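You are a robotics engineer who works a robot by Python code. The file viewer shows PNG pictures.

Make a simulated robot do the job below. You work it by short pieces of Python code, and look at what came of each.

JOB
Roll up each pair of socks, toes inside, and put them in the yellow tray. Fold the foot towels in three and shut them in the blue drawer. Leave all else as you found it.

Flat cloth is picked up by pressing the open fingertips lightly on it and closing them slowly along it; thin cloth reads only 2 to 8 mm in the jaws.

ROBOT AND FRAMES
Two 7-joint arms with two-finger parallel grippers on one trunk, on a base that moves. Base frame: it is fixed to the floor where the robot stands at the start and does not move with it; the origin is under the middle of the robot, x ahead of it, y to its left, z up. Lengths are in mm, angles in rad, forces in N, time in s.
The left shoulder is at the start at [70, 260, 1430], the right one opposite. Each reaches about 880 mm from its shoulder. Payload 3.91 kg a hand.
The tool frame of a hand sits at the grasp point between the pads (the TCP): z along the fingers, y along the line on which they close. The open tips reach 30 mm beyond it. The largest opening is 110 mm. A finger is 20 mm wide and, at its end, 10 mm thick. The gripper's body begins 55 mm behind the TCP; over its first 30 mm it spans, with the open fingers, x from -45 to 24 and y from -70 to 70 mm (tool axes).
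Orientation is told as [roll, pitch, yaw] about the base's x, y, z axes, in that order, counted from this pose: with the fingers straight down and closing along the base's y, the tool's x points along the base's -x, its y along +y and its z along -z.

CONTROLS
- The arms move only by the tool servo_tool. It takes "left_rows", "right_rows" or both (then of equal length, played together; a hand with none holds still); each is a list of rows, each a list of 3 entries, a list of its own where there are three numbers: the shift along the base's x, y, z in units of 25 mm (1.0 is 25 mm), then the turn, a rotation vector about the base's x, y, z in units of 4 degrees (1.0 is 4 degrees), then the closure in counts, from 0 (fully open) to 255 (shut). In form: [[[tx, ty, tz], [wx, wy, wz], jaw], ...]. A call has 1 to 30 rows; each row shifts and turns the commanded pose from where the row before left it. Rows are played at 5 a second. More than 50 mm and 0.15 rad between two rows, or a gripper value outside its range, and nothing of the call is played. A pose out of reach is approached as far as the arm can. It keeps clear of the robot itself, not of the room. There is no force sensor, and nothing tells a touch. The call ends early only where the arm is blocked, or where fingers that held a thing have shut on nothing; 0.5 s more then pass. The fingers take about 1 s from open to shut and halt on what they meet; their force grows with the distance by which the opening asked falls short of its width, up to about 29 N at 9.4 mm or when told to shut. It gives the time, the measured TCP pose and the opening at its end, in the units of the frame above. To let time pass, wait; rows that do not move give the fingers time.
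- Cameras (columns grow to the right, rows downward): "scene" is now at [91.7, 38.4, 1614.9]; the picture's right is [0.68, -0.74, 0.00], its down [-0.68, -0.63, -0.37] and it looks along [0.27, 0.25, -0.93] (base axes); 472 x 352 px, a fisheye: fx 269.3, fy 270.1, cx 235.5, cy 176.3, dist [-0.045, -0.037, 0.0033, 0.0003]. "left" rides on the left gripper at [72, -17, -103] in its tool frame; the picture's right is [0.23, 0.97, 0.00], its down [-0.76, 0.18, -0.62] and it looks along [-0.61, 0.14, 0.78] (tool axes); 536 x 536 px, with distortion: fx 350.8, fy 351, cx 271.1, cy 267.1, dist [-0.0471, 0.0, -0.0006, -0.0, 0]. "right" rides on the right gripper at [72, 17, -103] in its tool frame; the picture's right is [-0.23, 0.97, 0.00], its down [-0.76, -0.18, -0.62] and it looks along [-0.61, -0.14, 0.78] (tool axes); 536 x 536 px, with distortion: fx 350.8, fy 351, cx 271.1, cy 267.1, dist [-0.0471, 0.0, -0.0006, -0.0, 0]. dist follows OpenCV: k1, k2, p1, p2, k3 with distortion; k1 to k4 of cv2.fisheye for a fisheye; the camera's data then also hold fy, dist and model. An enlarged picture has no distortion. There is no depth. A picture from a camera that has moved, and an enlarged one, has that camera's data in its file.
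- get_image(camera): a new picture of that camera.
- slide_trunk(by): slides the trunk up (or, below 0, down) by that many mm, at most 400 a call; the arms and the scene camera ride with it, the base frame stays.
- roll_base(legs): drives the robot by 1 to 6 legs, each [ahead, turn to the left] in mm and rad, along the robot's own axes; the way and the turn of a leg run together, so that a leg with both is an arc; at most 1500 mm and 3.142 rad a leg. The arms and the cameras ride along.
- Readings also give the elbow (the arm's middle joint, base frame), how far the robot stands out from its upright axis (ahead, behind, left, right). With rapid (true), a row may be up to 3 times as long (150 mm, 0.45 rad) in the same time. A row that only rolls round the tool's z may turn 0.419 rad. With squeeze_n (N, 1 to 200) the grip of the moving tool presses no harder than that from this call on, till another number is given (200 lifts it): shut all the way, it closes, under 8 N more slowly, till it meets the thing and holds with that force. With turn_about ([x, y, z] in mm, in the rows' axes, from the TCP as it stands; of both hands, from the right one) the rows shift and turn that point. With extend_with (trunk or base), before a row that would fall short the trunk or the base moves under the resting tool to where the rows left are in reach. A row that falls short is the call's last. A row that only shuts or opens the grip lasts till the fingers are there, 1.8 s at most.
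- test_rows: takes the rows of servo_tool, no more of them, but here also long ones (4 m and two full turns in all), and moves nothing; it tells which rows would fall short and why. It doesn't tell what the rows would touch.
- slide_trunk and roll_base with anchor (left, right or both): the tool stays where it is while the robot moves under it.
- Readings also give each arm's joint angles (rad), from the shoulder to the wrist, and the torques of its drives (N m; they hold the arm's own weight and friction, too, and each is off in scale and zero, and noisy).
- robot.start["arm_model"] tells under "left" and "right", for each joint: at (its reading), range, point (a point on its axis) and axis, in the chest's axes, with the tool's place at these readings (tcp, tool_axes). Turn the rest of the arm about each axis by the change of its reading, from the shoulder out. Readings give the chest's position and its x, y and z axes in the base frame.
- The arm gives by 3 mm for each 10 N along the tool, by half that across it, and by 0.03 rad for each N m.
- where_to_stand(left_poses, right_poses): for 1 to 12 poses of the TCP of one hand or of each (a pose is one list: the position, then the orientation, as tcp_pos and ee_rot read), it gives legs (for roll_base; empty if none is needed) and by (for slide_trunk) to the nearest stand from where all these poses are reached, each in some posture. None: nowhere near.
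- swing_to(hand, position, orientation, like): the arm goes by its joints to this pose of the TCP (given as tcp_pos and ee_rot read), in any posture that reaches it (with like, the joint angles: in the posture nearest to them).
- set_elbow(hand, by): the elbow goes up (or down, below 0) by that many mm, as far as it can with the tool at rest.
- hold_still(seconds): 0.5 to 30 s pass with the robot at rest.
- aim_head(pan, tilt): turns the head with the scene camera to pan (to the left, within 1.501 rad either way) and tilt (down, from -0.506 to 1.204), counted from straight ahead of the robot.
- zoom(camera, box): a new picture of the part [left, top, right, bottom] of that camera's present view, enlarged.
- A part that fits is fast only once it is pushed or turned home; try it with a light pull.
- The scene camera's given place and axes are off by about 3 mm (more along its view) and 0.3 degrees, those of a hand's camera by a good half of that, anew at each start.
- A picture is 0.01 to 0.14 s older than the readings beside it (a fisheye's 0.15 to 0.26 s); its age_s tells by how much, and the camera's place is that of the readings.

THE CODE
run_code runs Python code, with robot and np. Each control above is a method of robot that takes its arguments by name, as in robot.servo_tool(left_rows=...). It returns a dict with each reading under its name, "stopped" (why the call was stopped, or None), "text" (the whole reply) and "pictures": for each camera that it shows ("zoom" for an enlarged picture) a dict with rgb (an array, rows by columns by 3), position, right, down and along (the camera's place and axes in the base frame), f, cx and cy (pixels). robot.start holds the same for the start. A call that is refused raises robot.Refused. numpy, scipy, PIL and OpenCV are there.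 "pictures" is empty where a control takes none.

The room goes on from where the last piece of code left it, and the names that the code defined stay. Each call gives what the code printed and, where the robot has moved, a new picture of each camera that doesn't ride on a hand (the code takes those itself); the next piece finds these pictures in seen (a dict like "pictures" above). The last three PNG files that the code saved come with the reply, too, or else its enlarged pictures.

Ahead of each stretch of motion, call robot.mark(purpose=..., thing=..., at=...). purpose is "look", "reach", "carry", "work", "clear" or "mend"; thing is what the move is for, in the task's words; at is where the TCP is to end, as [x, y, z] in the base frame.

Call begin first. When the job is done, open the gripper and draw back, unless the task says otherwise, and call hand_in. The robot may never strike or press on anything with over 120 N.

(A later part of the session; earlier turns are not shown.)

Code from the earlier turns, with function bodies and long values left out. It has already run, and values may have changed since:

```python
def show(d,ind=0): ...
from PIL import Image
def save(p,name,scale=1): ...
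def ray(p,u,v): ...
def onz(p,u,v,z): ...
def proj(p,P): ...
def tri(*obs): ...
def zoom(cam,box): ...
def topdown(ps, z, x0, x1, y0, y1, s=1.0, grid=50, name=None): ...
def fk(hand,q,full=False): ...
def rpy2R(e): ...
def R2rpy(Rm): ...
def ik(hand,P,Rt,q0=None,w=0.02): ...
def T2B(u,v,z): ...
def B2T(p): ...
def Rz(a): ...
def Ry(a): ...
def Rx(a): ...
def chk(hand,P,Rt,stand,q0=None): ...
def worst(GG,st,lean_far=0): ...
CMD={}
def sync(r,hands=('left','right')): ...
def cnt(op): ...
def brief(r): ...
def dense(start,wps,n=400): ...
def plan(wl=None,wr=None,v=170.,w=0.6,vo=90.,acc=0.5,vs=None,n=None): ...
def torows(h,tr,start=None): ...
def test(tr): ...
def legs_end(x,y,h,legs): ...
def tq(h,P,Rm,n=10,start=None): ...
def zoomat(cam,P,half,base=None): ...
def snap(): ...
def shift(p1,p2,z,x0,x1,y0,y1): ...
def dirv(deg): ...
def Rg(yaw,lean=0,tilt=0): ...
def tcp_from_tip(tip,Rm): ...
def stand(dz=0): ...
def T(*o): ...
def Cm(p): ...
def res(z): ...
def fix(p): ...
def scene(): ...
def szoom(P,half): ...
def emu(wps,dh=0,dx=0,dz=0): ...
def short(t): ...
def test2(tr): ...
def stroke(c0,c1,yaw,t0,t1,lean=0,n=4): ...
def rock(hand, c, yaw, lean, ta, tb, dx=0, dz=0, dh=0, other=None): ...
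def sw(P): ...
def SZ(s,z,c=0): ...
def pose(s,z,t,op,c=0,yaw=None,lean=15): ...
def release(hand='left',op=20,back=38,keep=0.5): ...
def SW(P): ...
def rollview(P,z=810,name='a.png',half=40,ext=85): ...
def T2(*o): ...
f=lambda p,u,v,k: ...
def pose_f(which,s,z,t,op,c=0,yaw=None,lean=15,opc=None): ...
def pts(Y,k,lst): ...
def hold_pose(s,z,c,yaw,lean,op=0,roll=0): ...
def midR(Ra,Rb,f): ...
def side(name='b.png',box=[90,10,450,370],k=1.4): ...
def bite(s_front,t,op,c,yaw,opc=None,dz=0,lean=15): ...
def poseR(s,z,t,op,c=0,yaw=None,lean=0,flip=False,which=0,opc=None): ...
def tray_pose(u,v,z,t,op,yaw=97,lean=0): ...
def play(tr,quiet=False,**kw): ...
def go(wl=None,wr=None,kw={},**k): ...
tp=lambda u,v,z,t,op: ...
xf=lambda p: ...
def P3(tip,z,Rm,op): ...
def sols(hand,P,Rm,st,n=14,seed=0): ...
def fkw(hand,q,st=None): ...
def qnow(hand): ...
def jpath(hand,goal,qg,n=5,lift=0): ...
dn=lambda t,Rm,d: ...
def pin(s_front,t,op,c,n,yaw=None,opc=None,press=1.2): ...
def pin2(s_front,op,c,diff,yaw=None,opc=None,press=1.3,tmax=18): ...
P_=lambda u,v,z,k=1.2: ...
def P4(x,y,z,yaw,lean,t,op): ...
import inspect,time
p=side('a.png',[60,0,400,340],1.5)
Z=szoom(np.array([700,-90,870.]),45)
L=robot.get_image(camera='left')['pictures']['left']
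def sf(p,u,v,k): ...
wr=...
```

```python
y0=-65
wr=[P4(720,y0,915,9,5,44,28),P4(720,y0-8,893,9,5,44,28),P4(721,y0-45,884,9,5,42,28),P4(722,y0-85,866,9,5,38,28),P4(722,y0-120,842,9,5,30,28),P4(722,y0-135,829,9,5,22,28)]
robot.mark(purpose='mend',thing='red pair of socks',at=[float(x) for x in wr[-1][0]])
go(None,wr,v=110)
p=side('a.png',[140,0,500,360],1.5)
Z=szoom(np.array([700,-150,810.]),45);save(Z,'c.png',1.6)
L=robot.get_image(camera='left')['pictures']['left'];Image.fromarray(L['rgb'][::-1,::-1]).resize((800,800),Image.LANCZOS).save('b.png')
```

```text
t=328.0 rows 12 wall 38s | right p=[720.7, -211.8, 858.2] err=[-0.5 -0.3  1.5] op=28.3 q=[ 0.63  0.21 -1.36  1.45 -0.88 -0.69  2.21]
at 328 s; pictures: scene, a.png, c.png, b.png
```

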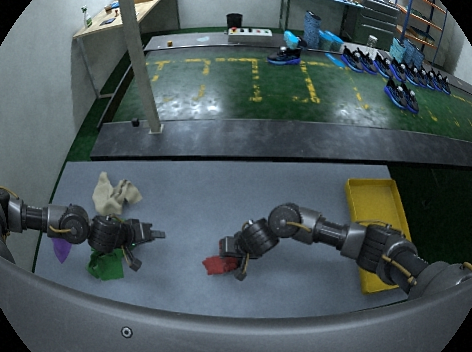

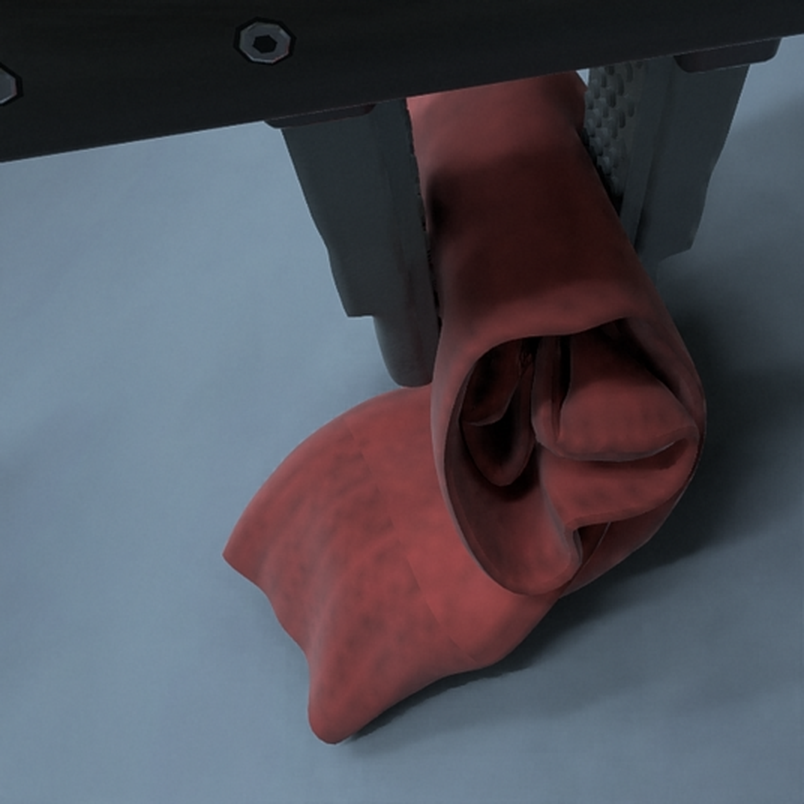

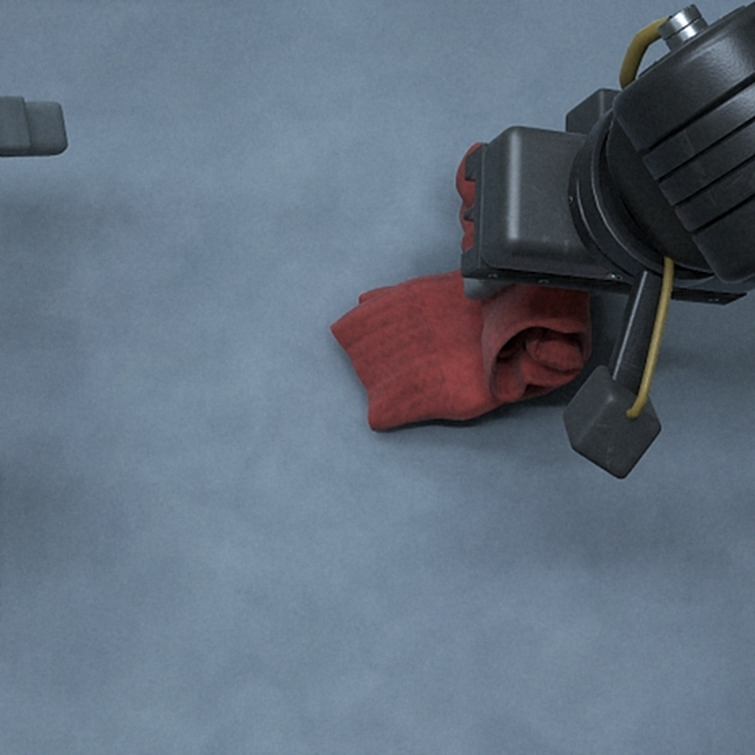

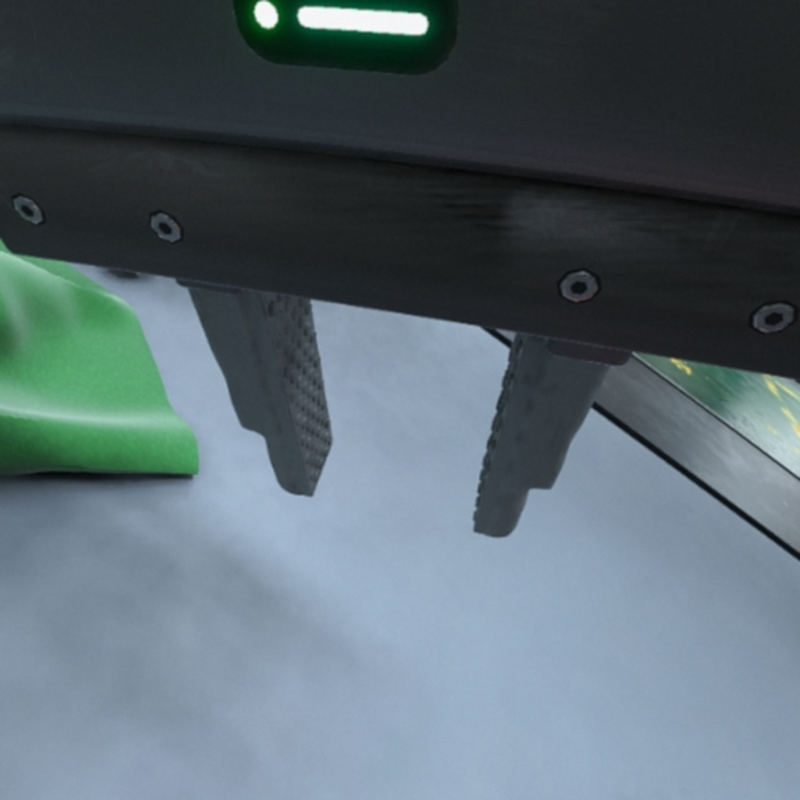

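```python
for nm,a,b in[('far corner',(332,328),(224,555)),('near corner',(373,430),(330,742))]:
    print(nm,tri(f(Z,*a,1.6),sf(p,*b,1.5)),onz(*f(Z,*a,1.6),804))
print('lower corner',onz(*f(Z,360,297,1.6),802),'edge',onz(*f(Z,460,272,1.6),804),onz(*f(Z,490,410,1.6),804))
topdown([Z],804,600,800,-260,-40,3.5,20,'a.png');
```

```text
far corner (array([ 695.96, -123.49,  815.79]), [0.3, 0.3]) [ 698.96 -121.5   804.  ]
near corner (array([ 659.67, -147.57,  805.98]), [0.9, 0.9]) [ 659.22 -147.53  804.  ]
lower corner [ 714.48 -130.65  802.  ] edge [ 730.64 -172.83  804.  ] [ 673.83 -195.39  804.  ]
at 328 s; pictures: a.png
```

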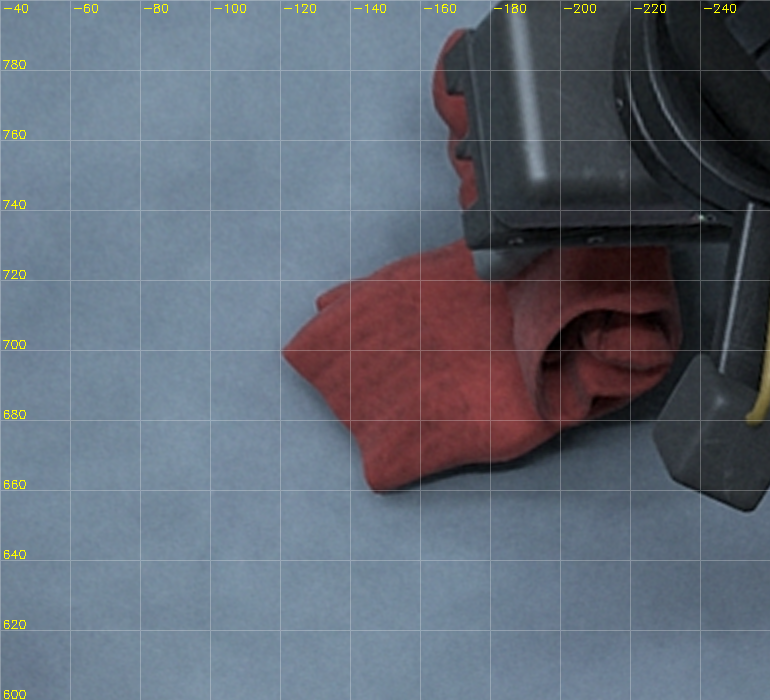

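```python
zp=802.7+0.15*35+3.6-2.0
wl=[P4(700,-70,865,22,15,-33,15),P4(697,-140,828,25,15,-35,0),P4(698,-156,812,25,15,-35,0),P4(698,-156,zp-1,25,15,-35,0)]
wr=[P4(722,-200,829,9,5,28,28),P4(722,-200,829,9,5,34,28),P4(722,-200,829,9,5,34,28),P4(722,-200,829,9,5,34,28)]
print(zp,test2(plan(wl,wr,vs=[170,140,70,25])))
```

```text
809.5500000000001 OK
at 328 s; pictures: scene
```

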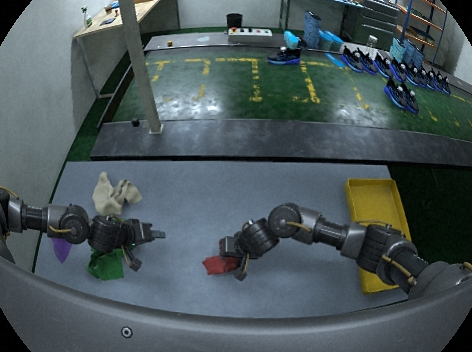

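```python
wl=[P4(700,-80,865,22,15,-33,15),P4(698,-146,832,25,15,-35,0),P4(698,-156,817,25,15,-35,0),P4(698,-156,808.7,25,15,-35,0)]
robot.mark(purpose='mend',thing='red pair of socks',at=[float(x) for x in wl[-1][0]])
go(wl,wr,vs=[170,140,70,25])
p=side('a.png',[140,0,500,360],1.5)
L=robot.get_image(camera='left')['pictures']['left'];Image.fromarray(L['rgb'][::-1,::-1]).resize((800,800),Image.LANCZOS).save('b.png')
```

```text
t=330.4 rows 12 wall 33s | left p=[683.6, -143.7, 835.4] err=[-0.3  0.5  3. ] op=0.0 q=[ 0.58  0.58 -1.85  1.74  0.23 -0.7   2.15] | right p=[721.0, -217.9, 855.9] err=[-1.  -1.   2.1] op=28.3 q=[ 0.57  0.3  -1.32  1.47 -0.7  -0.47  2.04]
at 330 s; pictures: scene, a.png, b.png
```

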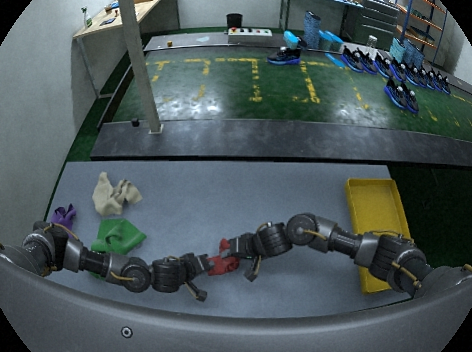

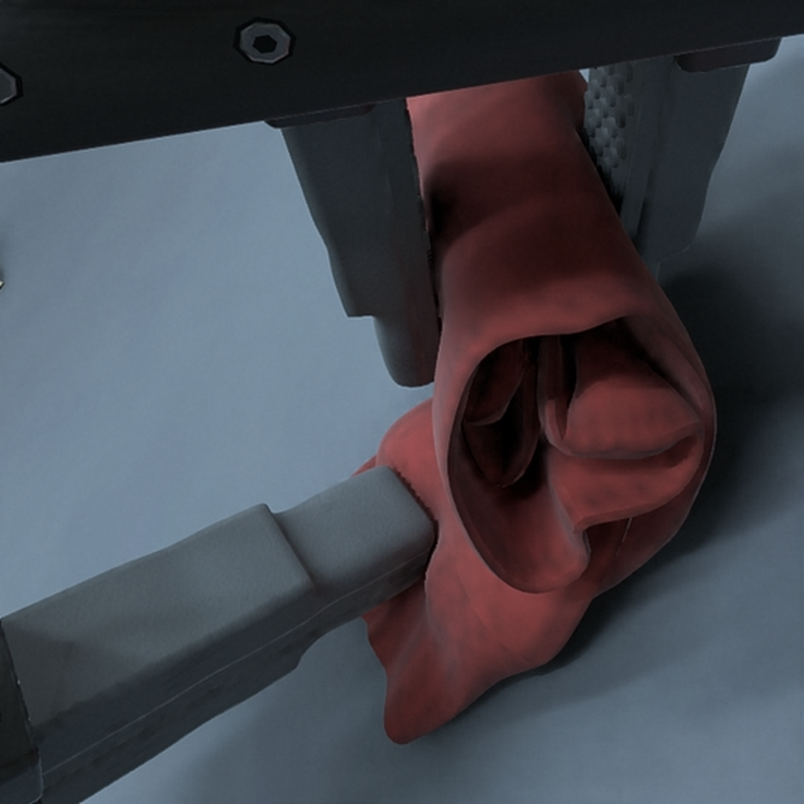

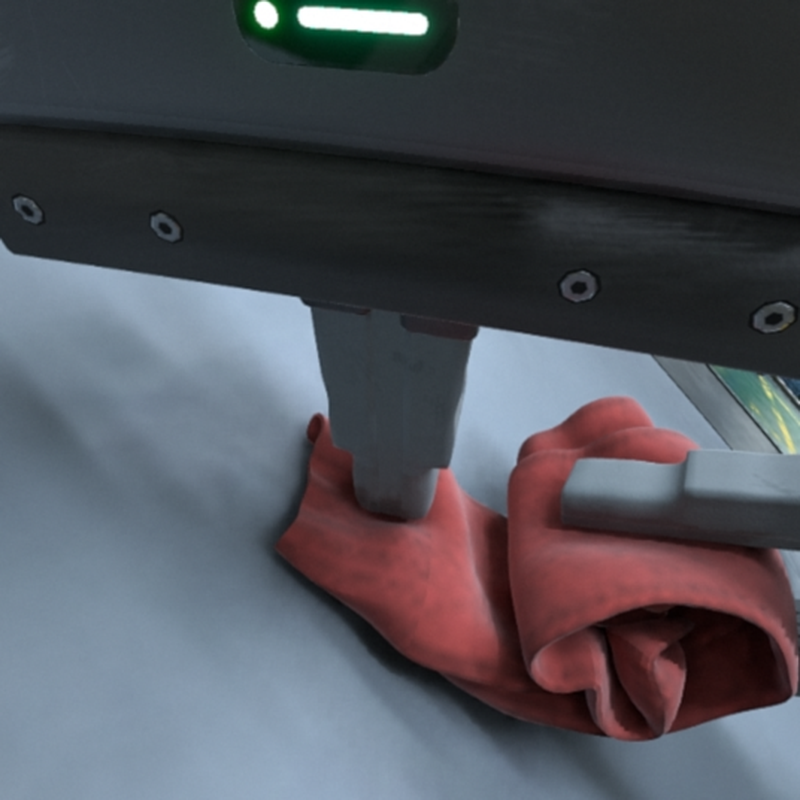

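```python
def PF(x,y,z,yaw,lean,t,op,which=1,opc=None):
    Rm=Rg(yaw,lean,t);tip=np.array([x,y,z],float)-which*Rm[:,1]*op/2
    return (tcp_from_tip(tip,Rm),Rm,op if opc is None else opc)
wr=[P4(727,-214,826,16,5,16,28),PF(725,-194,828,20,5,6,85),PF(725,-194,814,22,5,0,90),PF(735,-222,812,24,5,-8,90),PF(750,-262,812,20,5,-14,90)]
print(test2(plan(None,wr,vs=[70,70,60,80,80])))
robot.mark(purpose='mend',thing='red pair of socks',at=[float(x) for x in wr[-1][0]])
go(None,wr,vs=[70,70,60,80,80])
p=side('a.png',[90,0,450,360],1.5)
Z=szoom(np.array([720,-250,810.]),60);save(Z,'c.png',1.6)
L=robot.get_image(camera='left')['pictures']['left'];Image.fromarray(L['rgb'][::-1,::-1]).resize((800,800),Image.LANCZOS).save('b.png')
```

```text
OK
 t=333.7 rows 14 wall 53s | right p=[759.4, -297.1, 854.5] err=[-0.6  0.   2.6] op=90.9 q=[ 0.83  0.02 -1.58  1.22 -1.42 -0.9   2.5 ]
at 335 s; pictures: scene, a.png, c.png, b.png
```

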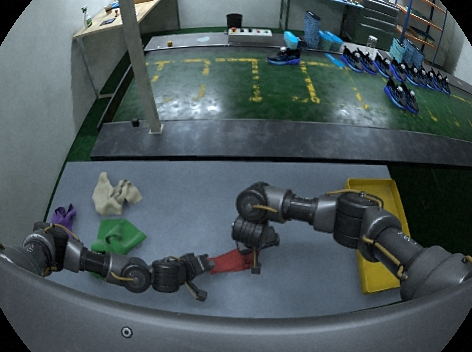

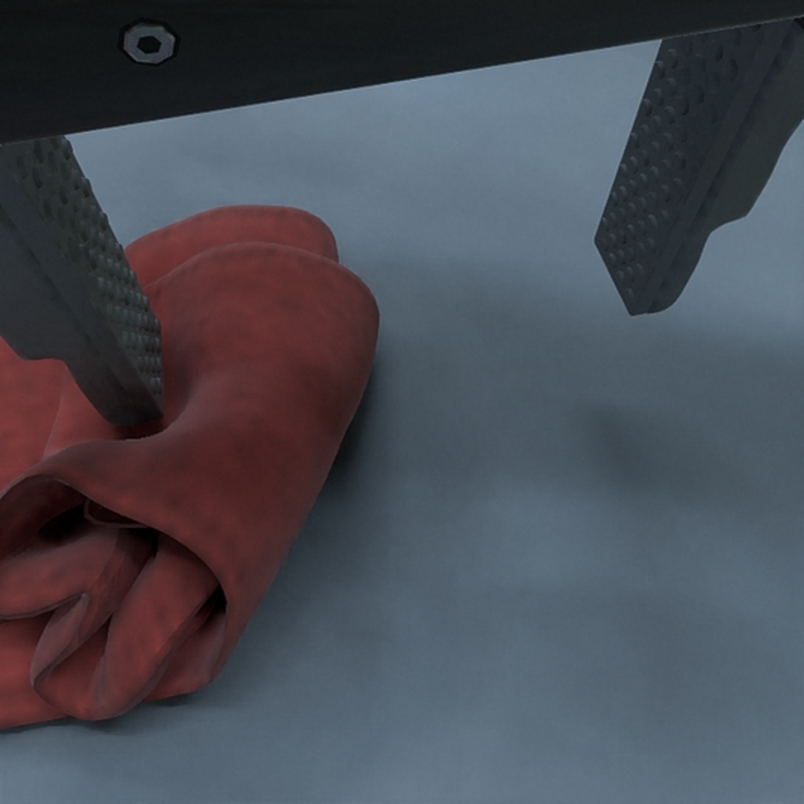

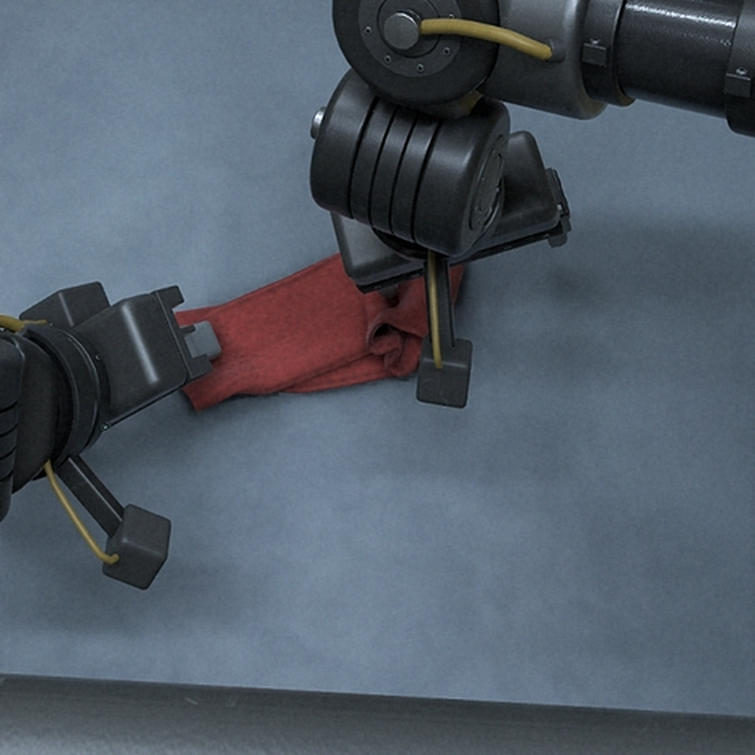

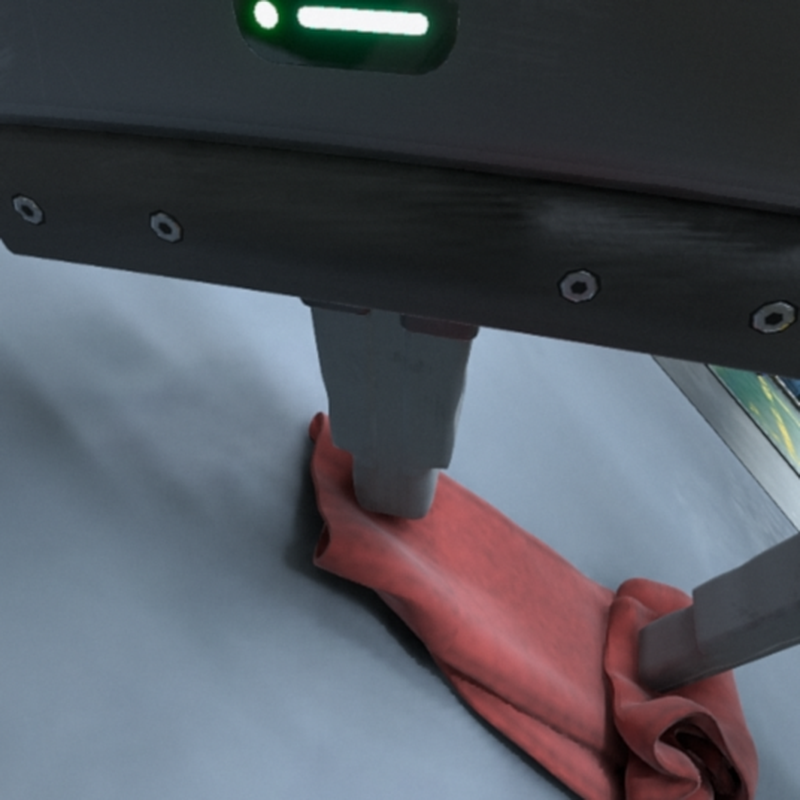

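```python
wr=[PF(752,-300,812,12,5,-14,90),PF(745,-345,814,2,5,-14,90)]
print(test2(plan(None,wr,v=80)))
go(None,wr,v=80)
p=side('a.png',[130,0,536,406],1.5)
Z=szoom(np.array([720,-270,810.]),60);save(Z,'c.png',1.6)
L=robot.get_image(camera='left')['pictures']['left'];Image.fromarray(L['rgb'][::-1,::-1]).resize((800,800),Image.LANCZOS).save('b.png')
```

```text
OK
 t=340.0 rows 8 wall 45s | right p=[742.8, -382.5, 855.6] err=[-0.9 -1.   1.7] op=90.7 q=[ 0.97  0.18 -1.85  1.47 -1.37 -0.69  3.  ]
at 340 s; pictures: scene, a.png, c.png, b.png
```

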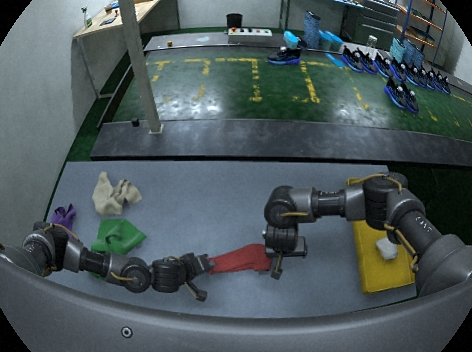

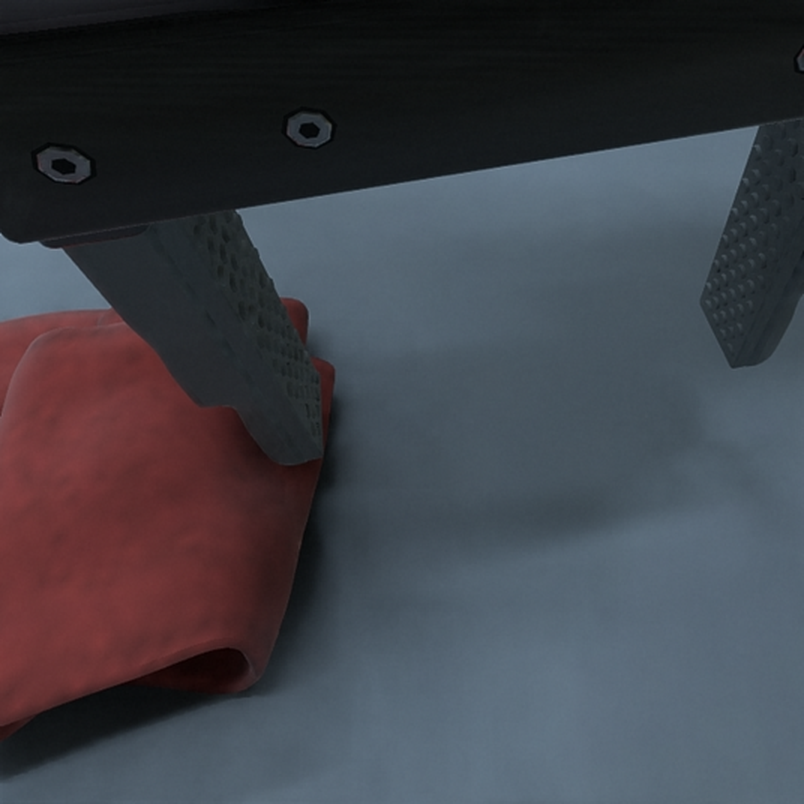

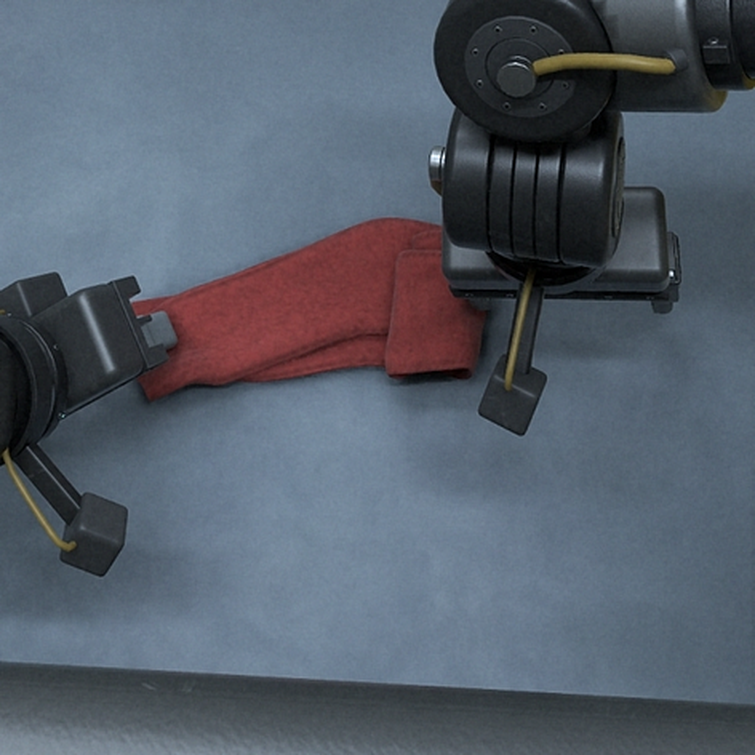

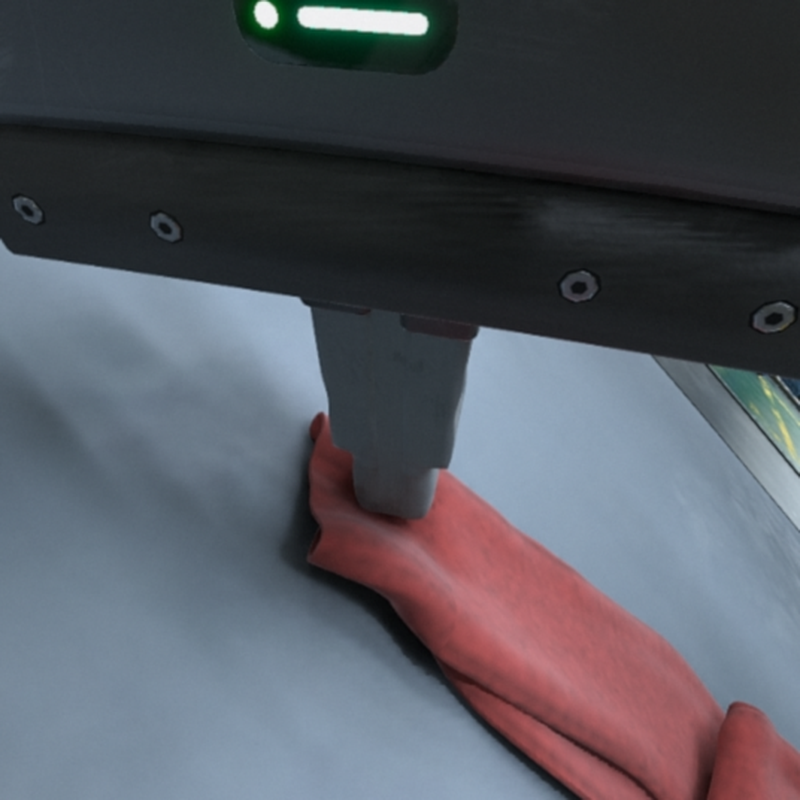

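```python
topdown([Z],806,620,820,-420,-120,2.6,20,'a.png')
wr=[PF(745,-340,830,4,5,-12,80),PF(742,-296,828,6,5,-10,60),PF(741,-288,811,6,5,-12,60),PF(738,-320,810,6,5,-14,60),PF(728,-370,811,6,5,-12,60),PF(712,-425,811,6,5,-10,60)]
print(test2(plan(None,wr,vs=[120,120,70,80,80,80])))
```

```text
OK
at 340 s; pictures: scene, a.png
```

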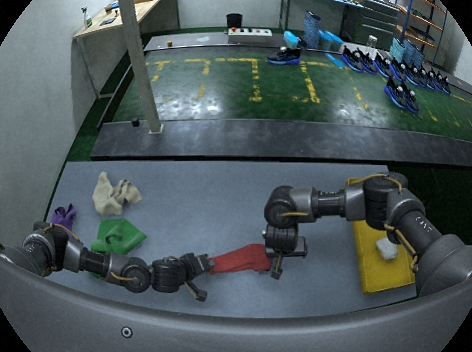

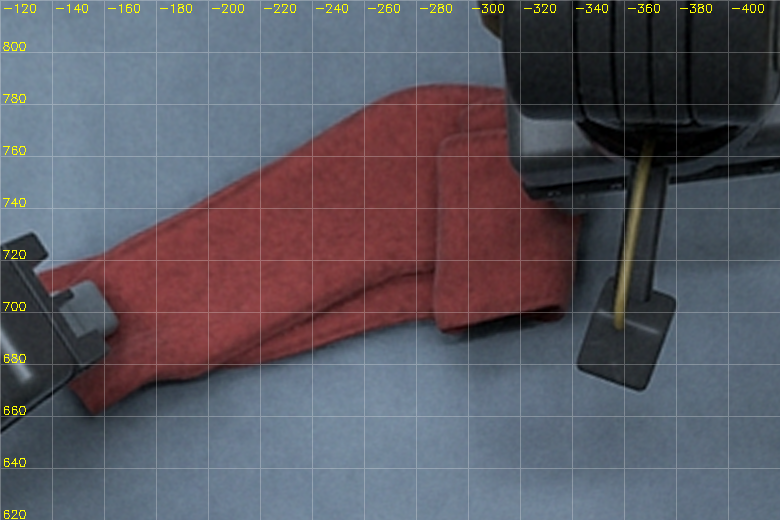

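```python
wr=[PF(744,-335,832,4,5,-12,80),PF(738,-288,830,6,5,-10,60),PF(736,-279,810,6,5,-12,60),PF(734,-320,810,6,5,-14,60),PF(725,-370,811,6,5,-12,60),PF(710,-425,811,6,5,-10,60)]
robot.mark(purpose='mend',thing='red pair of socks',at=[float(x) for x in wr[-1][0]])
go(None,wr,vs=[120,120,70,80,80,80])
p=side('a.png',[130,0,536,406],1.5)
Z=szoom(np.array([720,-290,810.]),65);topdown([Z],806,620,820,-470,-120,2.4,20,'c.png');
```

```text
t=343.7 rows 17 wall 44s | right p=[709.1, -450.0, 847.0] err=[-0.8 -0.5  1.4] op=59.8 q=[ 0.96  0.4  -1.94  1.7  -1.19 -0.78  2.88]
at 344 s; pictures: scene, a.png, c.png
```

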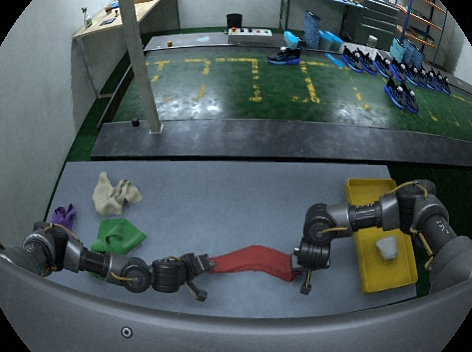

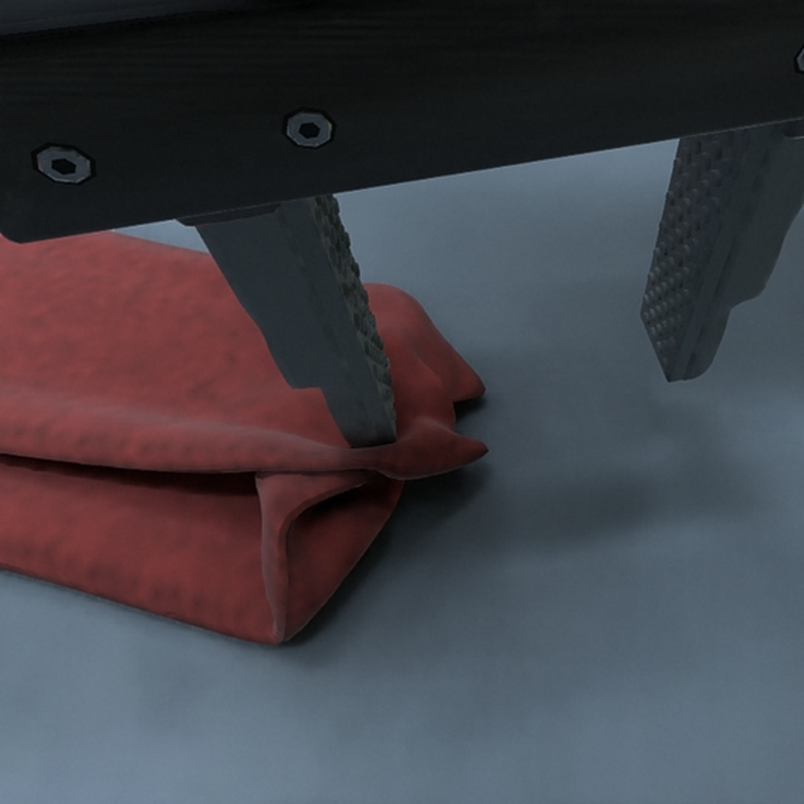

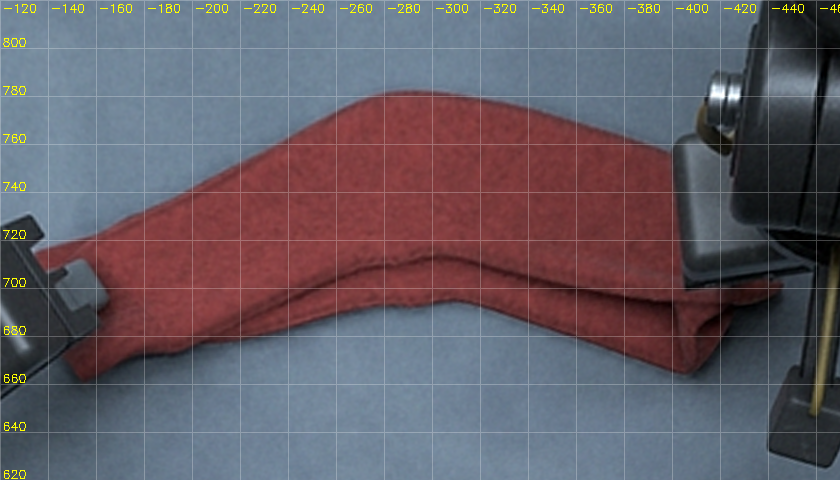

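```python
wr=[PF(705,-445,812,6,5,-8,55),PF(702,-470,845,4,8,5,40)]
go(None,wr,vs=[70,100])
p=side('a.png',[170,0,536,366],1.5)
Z=szoom(np.array([720,-300,810.]),65);topdown([Z],804,620,820,-480,-120,2.4,20,'c.png');
topdown([p],804,620,820,-480,-280,4,20,'b.png');
```

```text
t=345.7 rows 6 wall 15s | right p=[699.3, -494.0, 875.1] err=[-0.1 -1.3  2.2] op=41.4 q=[ 0.93  0.76 -1.91  1.94 -0.73 -0.76  2.48]
at 346 s; pictures: scene, a.png, c.png, b.png
```

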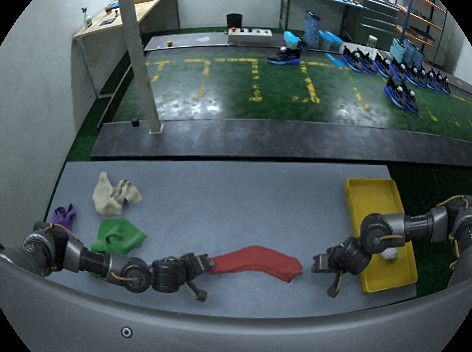

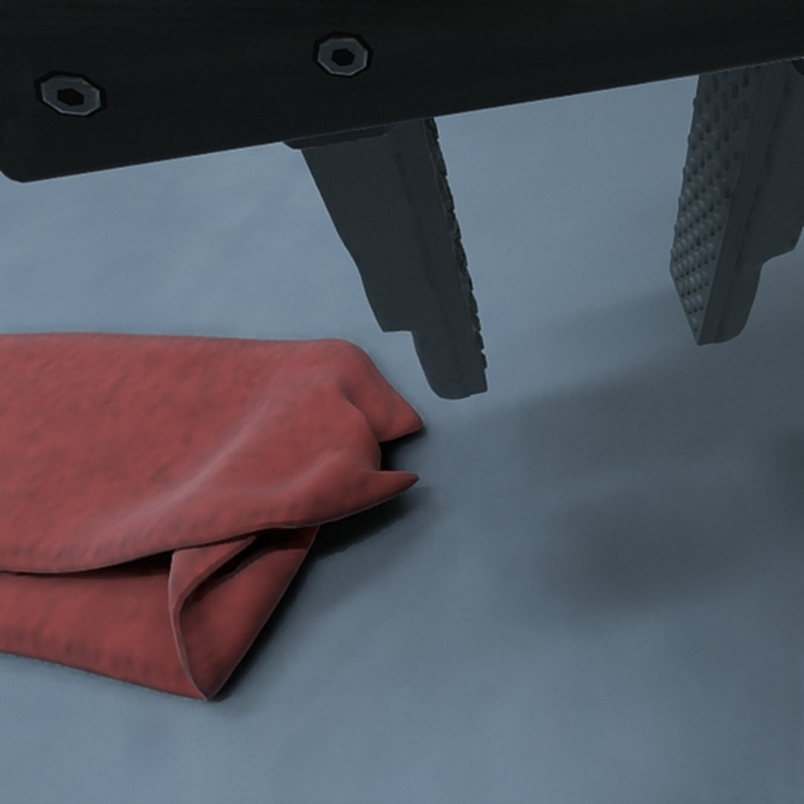

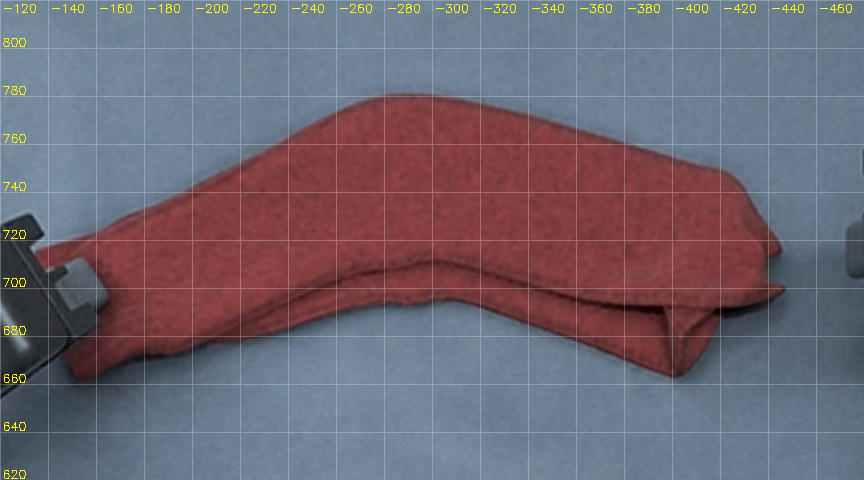

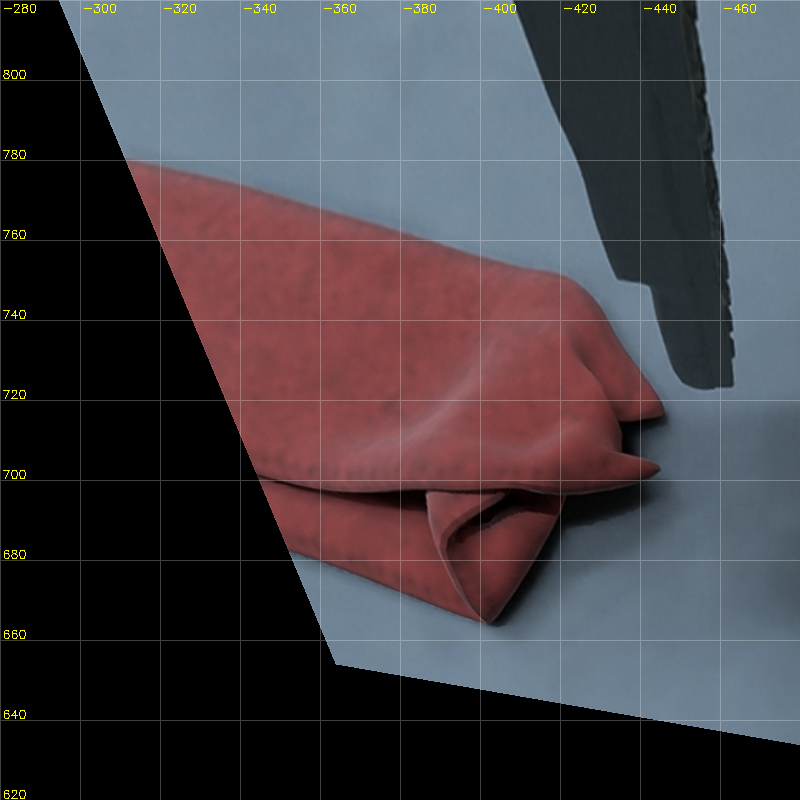

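```python
Z2=szoom(np.array([705,-420,810.]),22);save(Z2,'a.png',1.7)
p2=side('b.png',[300,60,470,230],1.6)
```

```text
at 346 s; pictures: a.png, b.png
```

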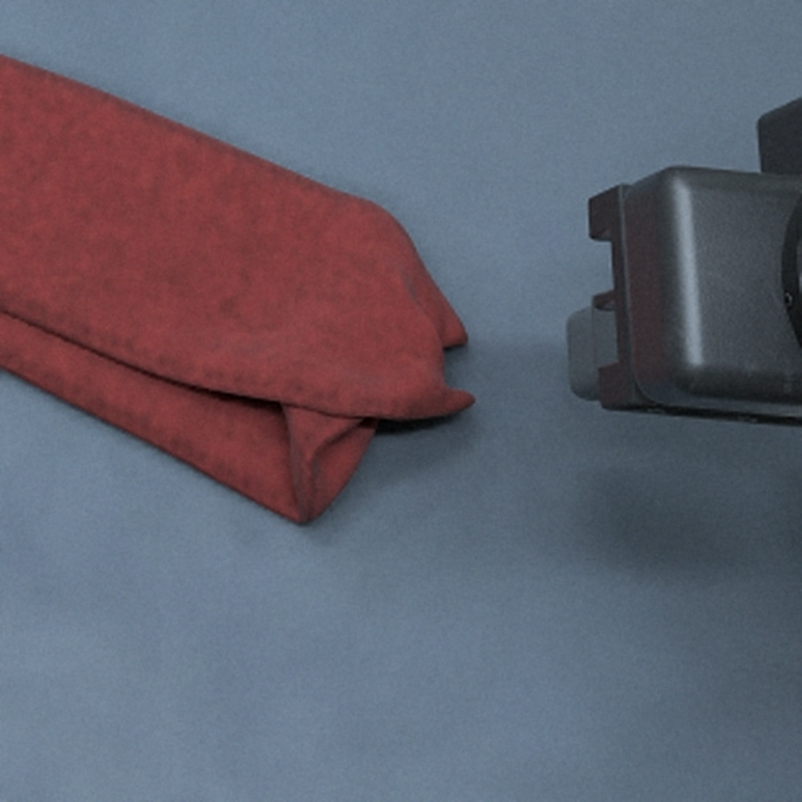

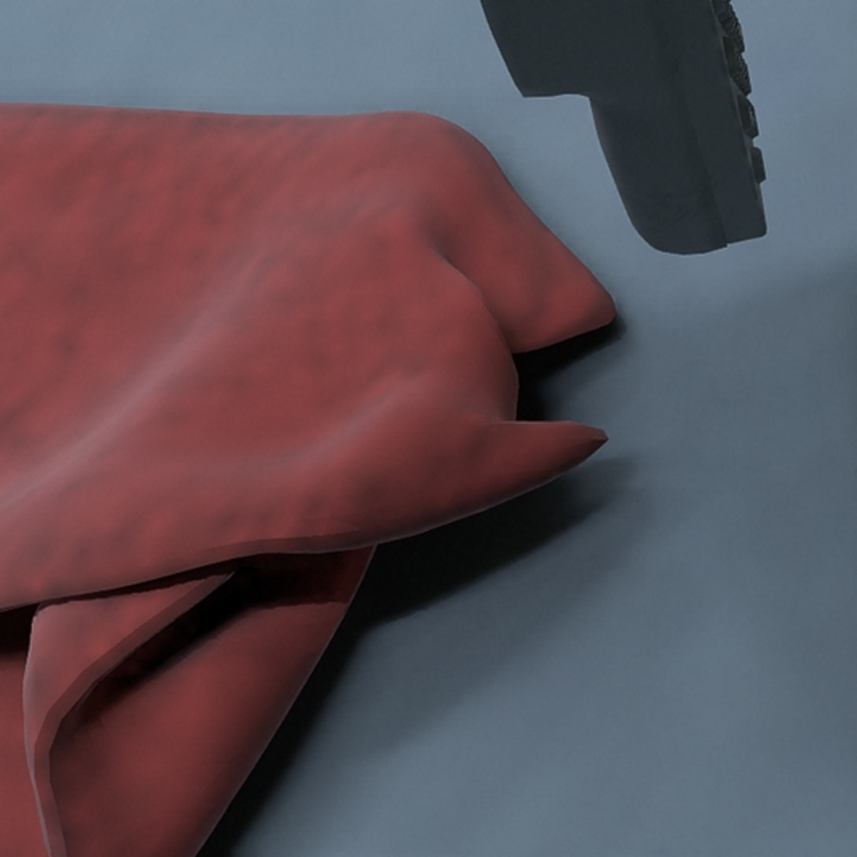

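```python
for nm,a,b in[('near horn',(474,401),(607,437)),('far horn',(468,340),(616,314)),('flap/upper',(284,403),(36,605)),('fold/upper',(377,420),(375,546))]:
    print(nm,tri(f(Z2,*a,1.7),sf(p2,*b,1.6)))
print(onz(*sf(p2,616,316,1.6),802),onz(*sf(p2,607,437,1.6),812))
```

```text
near horn (array([ 698.67, -446.5 ,  809.93]), [0.9, 0.9])
far horn (array([ 715.38, -446.19,  805.69]), [0.7, 0.7])
flap/upper (array([ 689.47, -395.25,  817.76]), [0.9, 0.9])
fold/upper (array([ 692.58, -422.06,  806.78]), [2.2, 2.2])
[ 718.19 -445.44  802.  ] [ 698.48 -447.41  812.  ]
at 346 s; pictures: none, as the robot has not moved
```

```python
PR=lambda x,y,z,yaw,lean,t,op,opc=None:PF(x,y,z,yaw,lean,t,op,-1,opc)
wr=[PR(702,-470,822,-6,8,28,30),PR(703,-457,806.6,-10,8,35,30),PR(706,-440,806.6,-10,8,35,30),PR(707,-433,813,-10,8,35,12),PR(708,-428,819,-10,8,35,0)]
robot.mark(purpose='mend',thing='upper red sock',at=[float(x) for x in wr[-1][0]])
go(None,wr,vs=[90,50,35,30,30],vo=35)
p2=side('a.png',[150,40,400,290],1.5)
wr=[P4(706,-424,838,-10,8,38,0),P4(700,-410,872,-14,8,42,0)]
go(None,wr,v=80)
p=side('b.png',[150,0,450,300],1.5)
Z=szoom(np.array([720,-300,810.]),65);topdown([Z],804,620,820,-480,-120,2.4,20,'c.png');
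```

```text
t=354.5 rows 15 wall 60s | right p=[700.6, -444.6, 845.3] err=[-0.3 -0.5  2. ] op=2.3 q=[ 0.66  0.84 -1.85  1.78  0.   -0.36  2.18]
 t=356.1 rows 6 wall 15s | right p=[690.5, -429.1, 896.1] err=[-0.6 -0.8  2. ] op=2.3 q=[ 0.62  0.92 -1.8   1.95  0.1  -0.4   2.17]
at 356 s; pictures: scene, a.png, b.png, c.png
```

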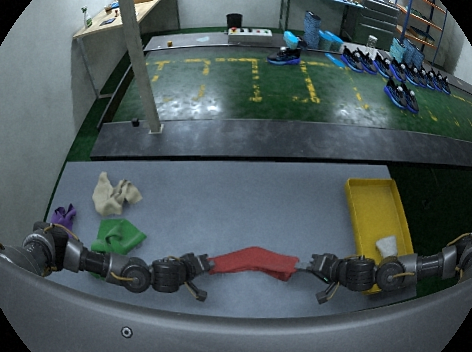

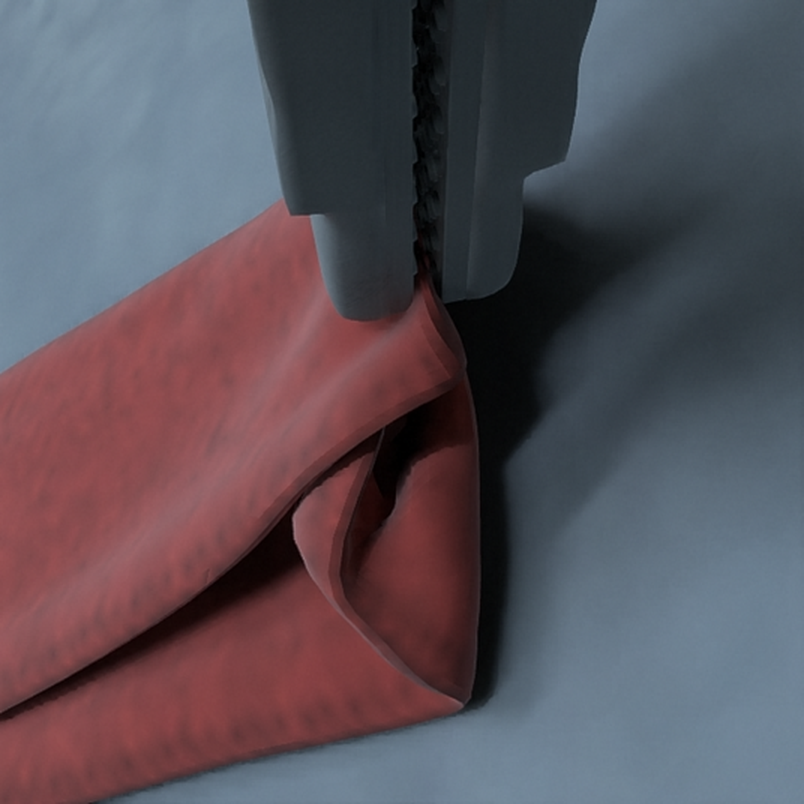

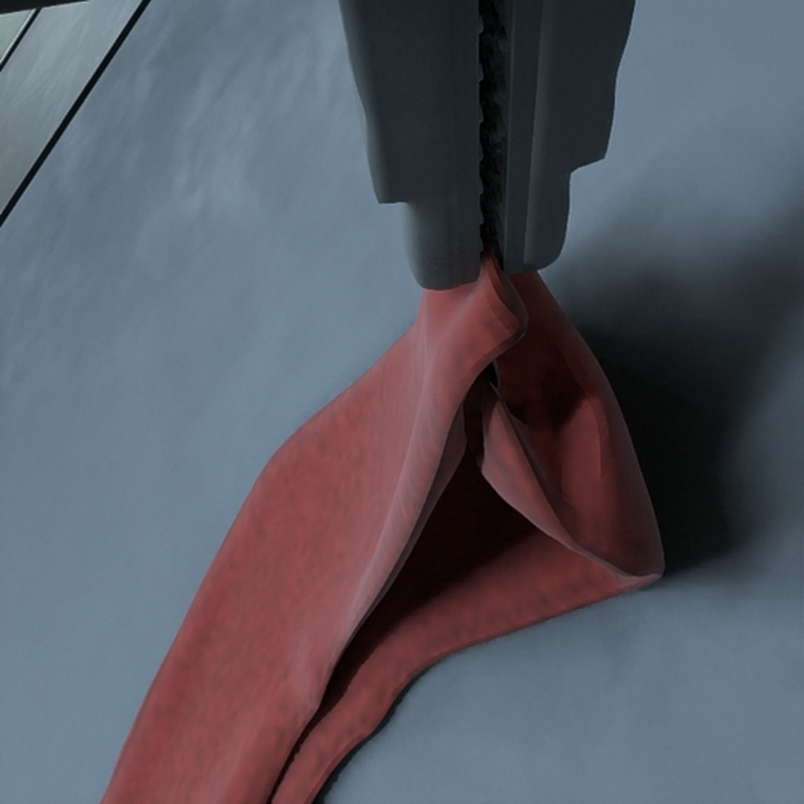

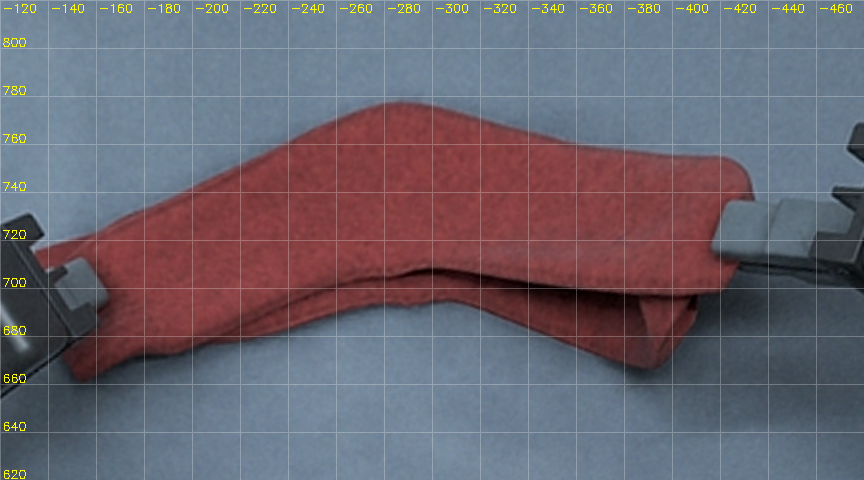

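```python
p2=side('a.png',[190,110,320,240],1.6)
Z2=szoom(np.array([700,-405,850.]),22);save(Z2,'b.png',1.7)
L=robot.get_image(camera='left')['pictures']['left'];print(proj(L,np.array([700,-410,860.])))
```

```text
[[    nan -190.75]]
at 356 s; pictures: a.png, b.png
```

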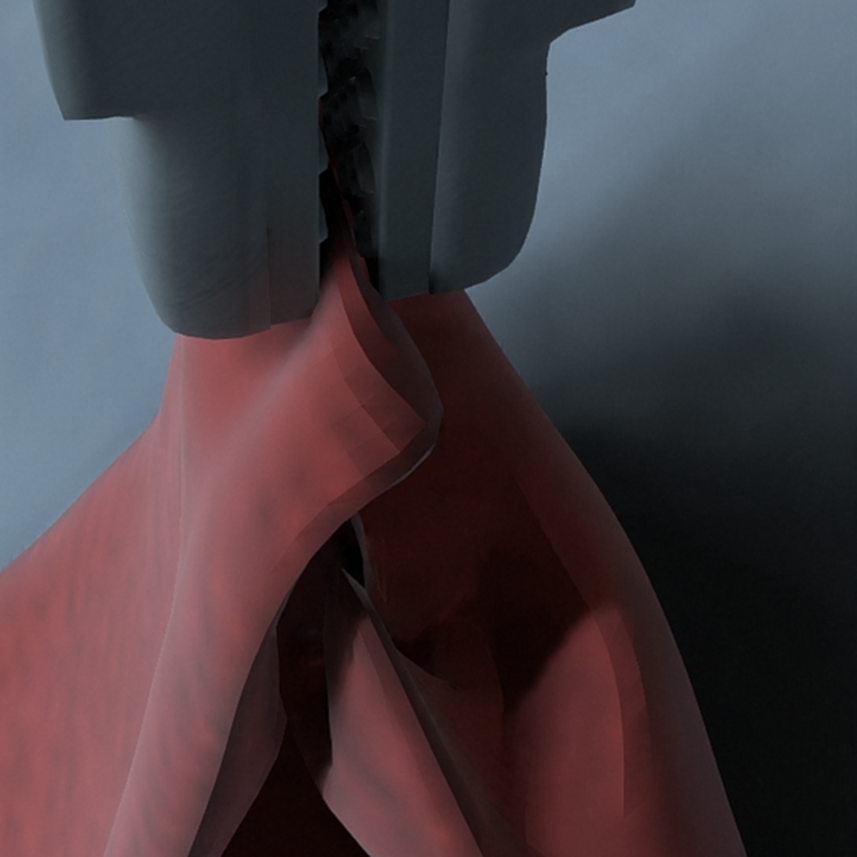

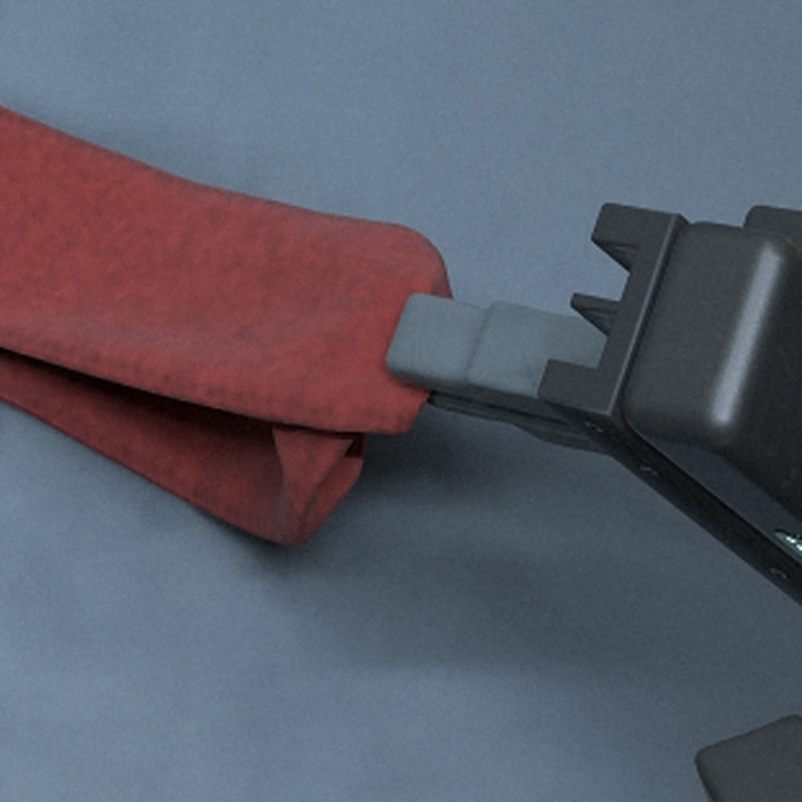

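```python
wr=[P4(705,-420,850,-12,8,48,0),P4(707,-424,831,-12,8,52,0)]
print(test2(plan(None,wr,v=70)))
go(None,wr,v=70)
go(None,[PR(707,-424,830,-12,8,52,16)],vo=25)
p2=side('a.png',[150,40,400,290],1.5)
Z2=szoom(np.array([700,-415,820.]),22);save(Z2,'b.png',1.7)
```

```text
OK
 t=357.8 rows 7 wall 15s | right p=[697.2, -446.9, 851.0] err=[-0.8 -0.9  1.7] op=2.1 q=[ 0.54  0.88 -1.82  1.66  0.24 -0.    2.13]
 t=359.2 rows 6 wall 11s | right p=[698.8, -442.2, 856.0] err=[-0.3 -1.   1.4] op=15.5 q=[ 0.54  0.88 -1.81  1.68  0.23 -0.02  2.14]
at 359 s; pictures: scene, a.png, b.png
```

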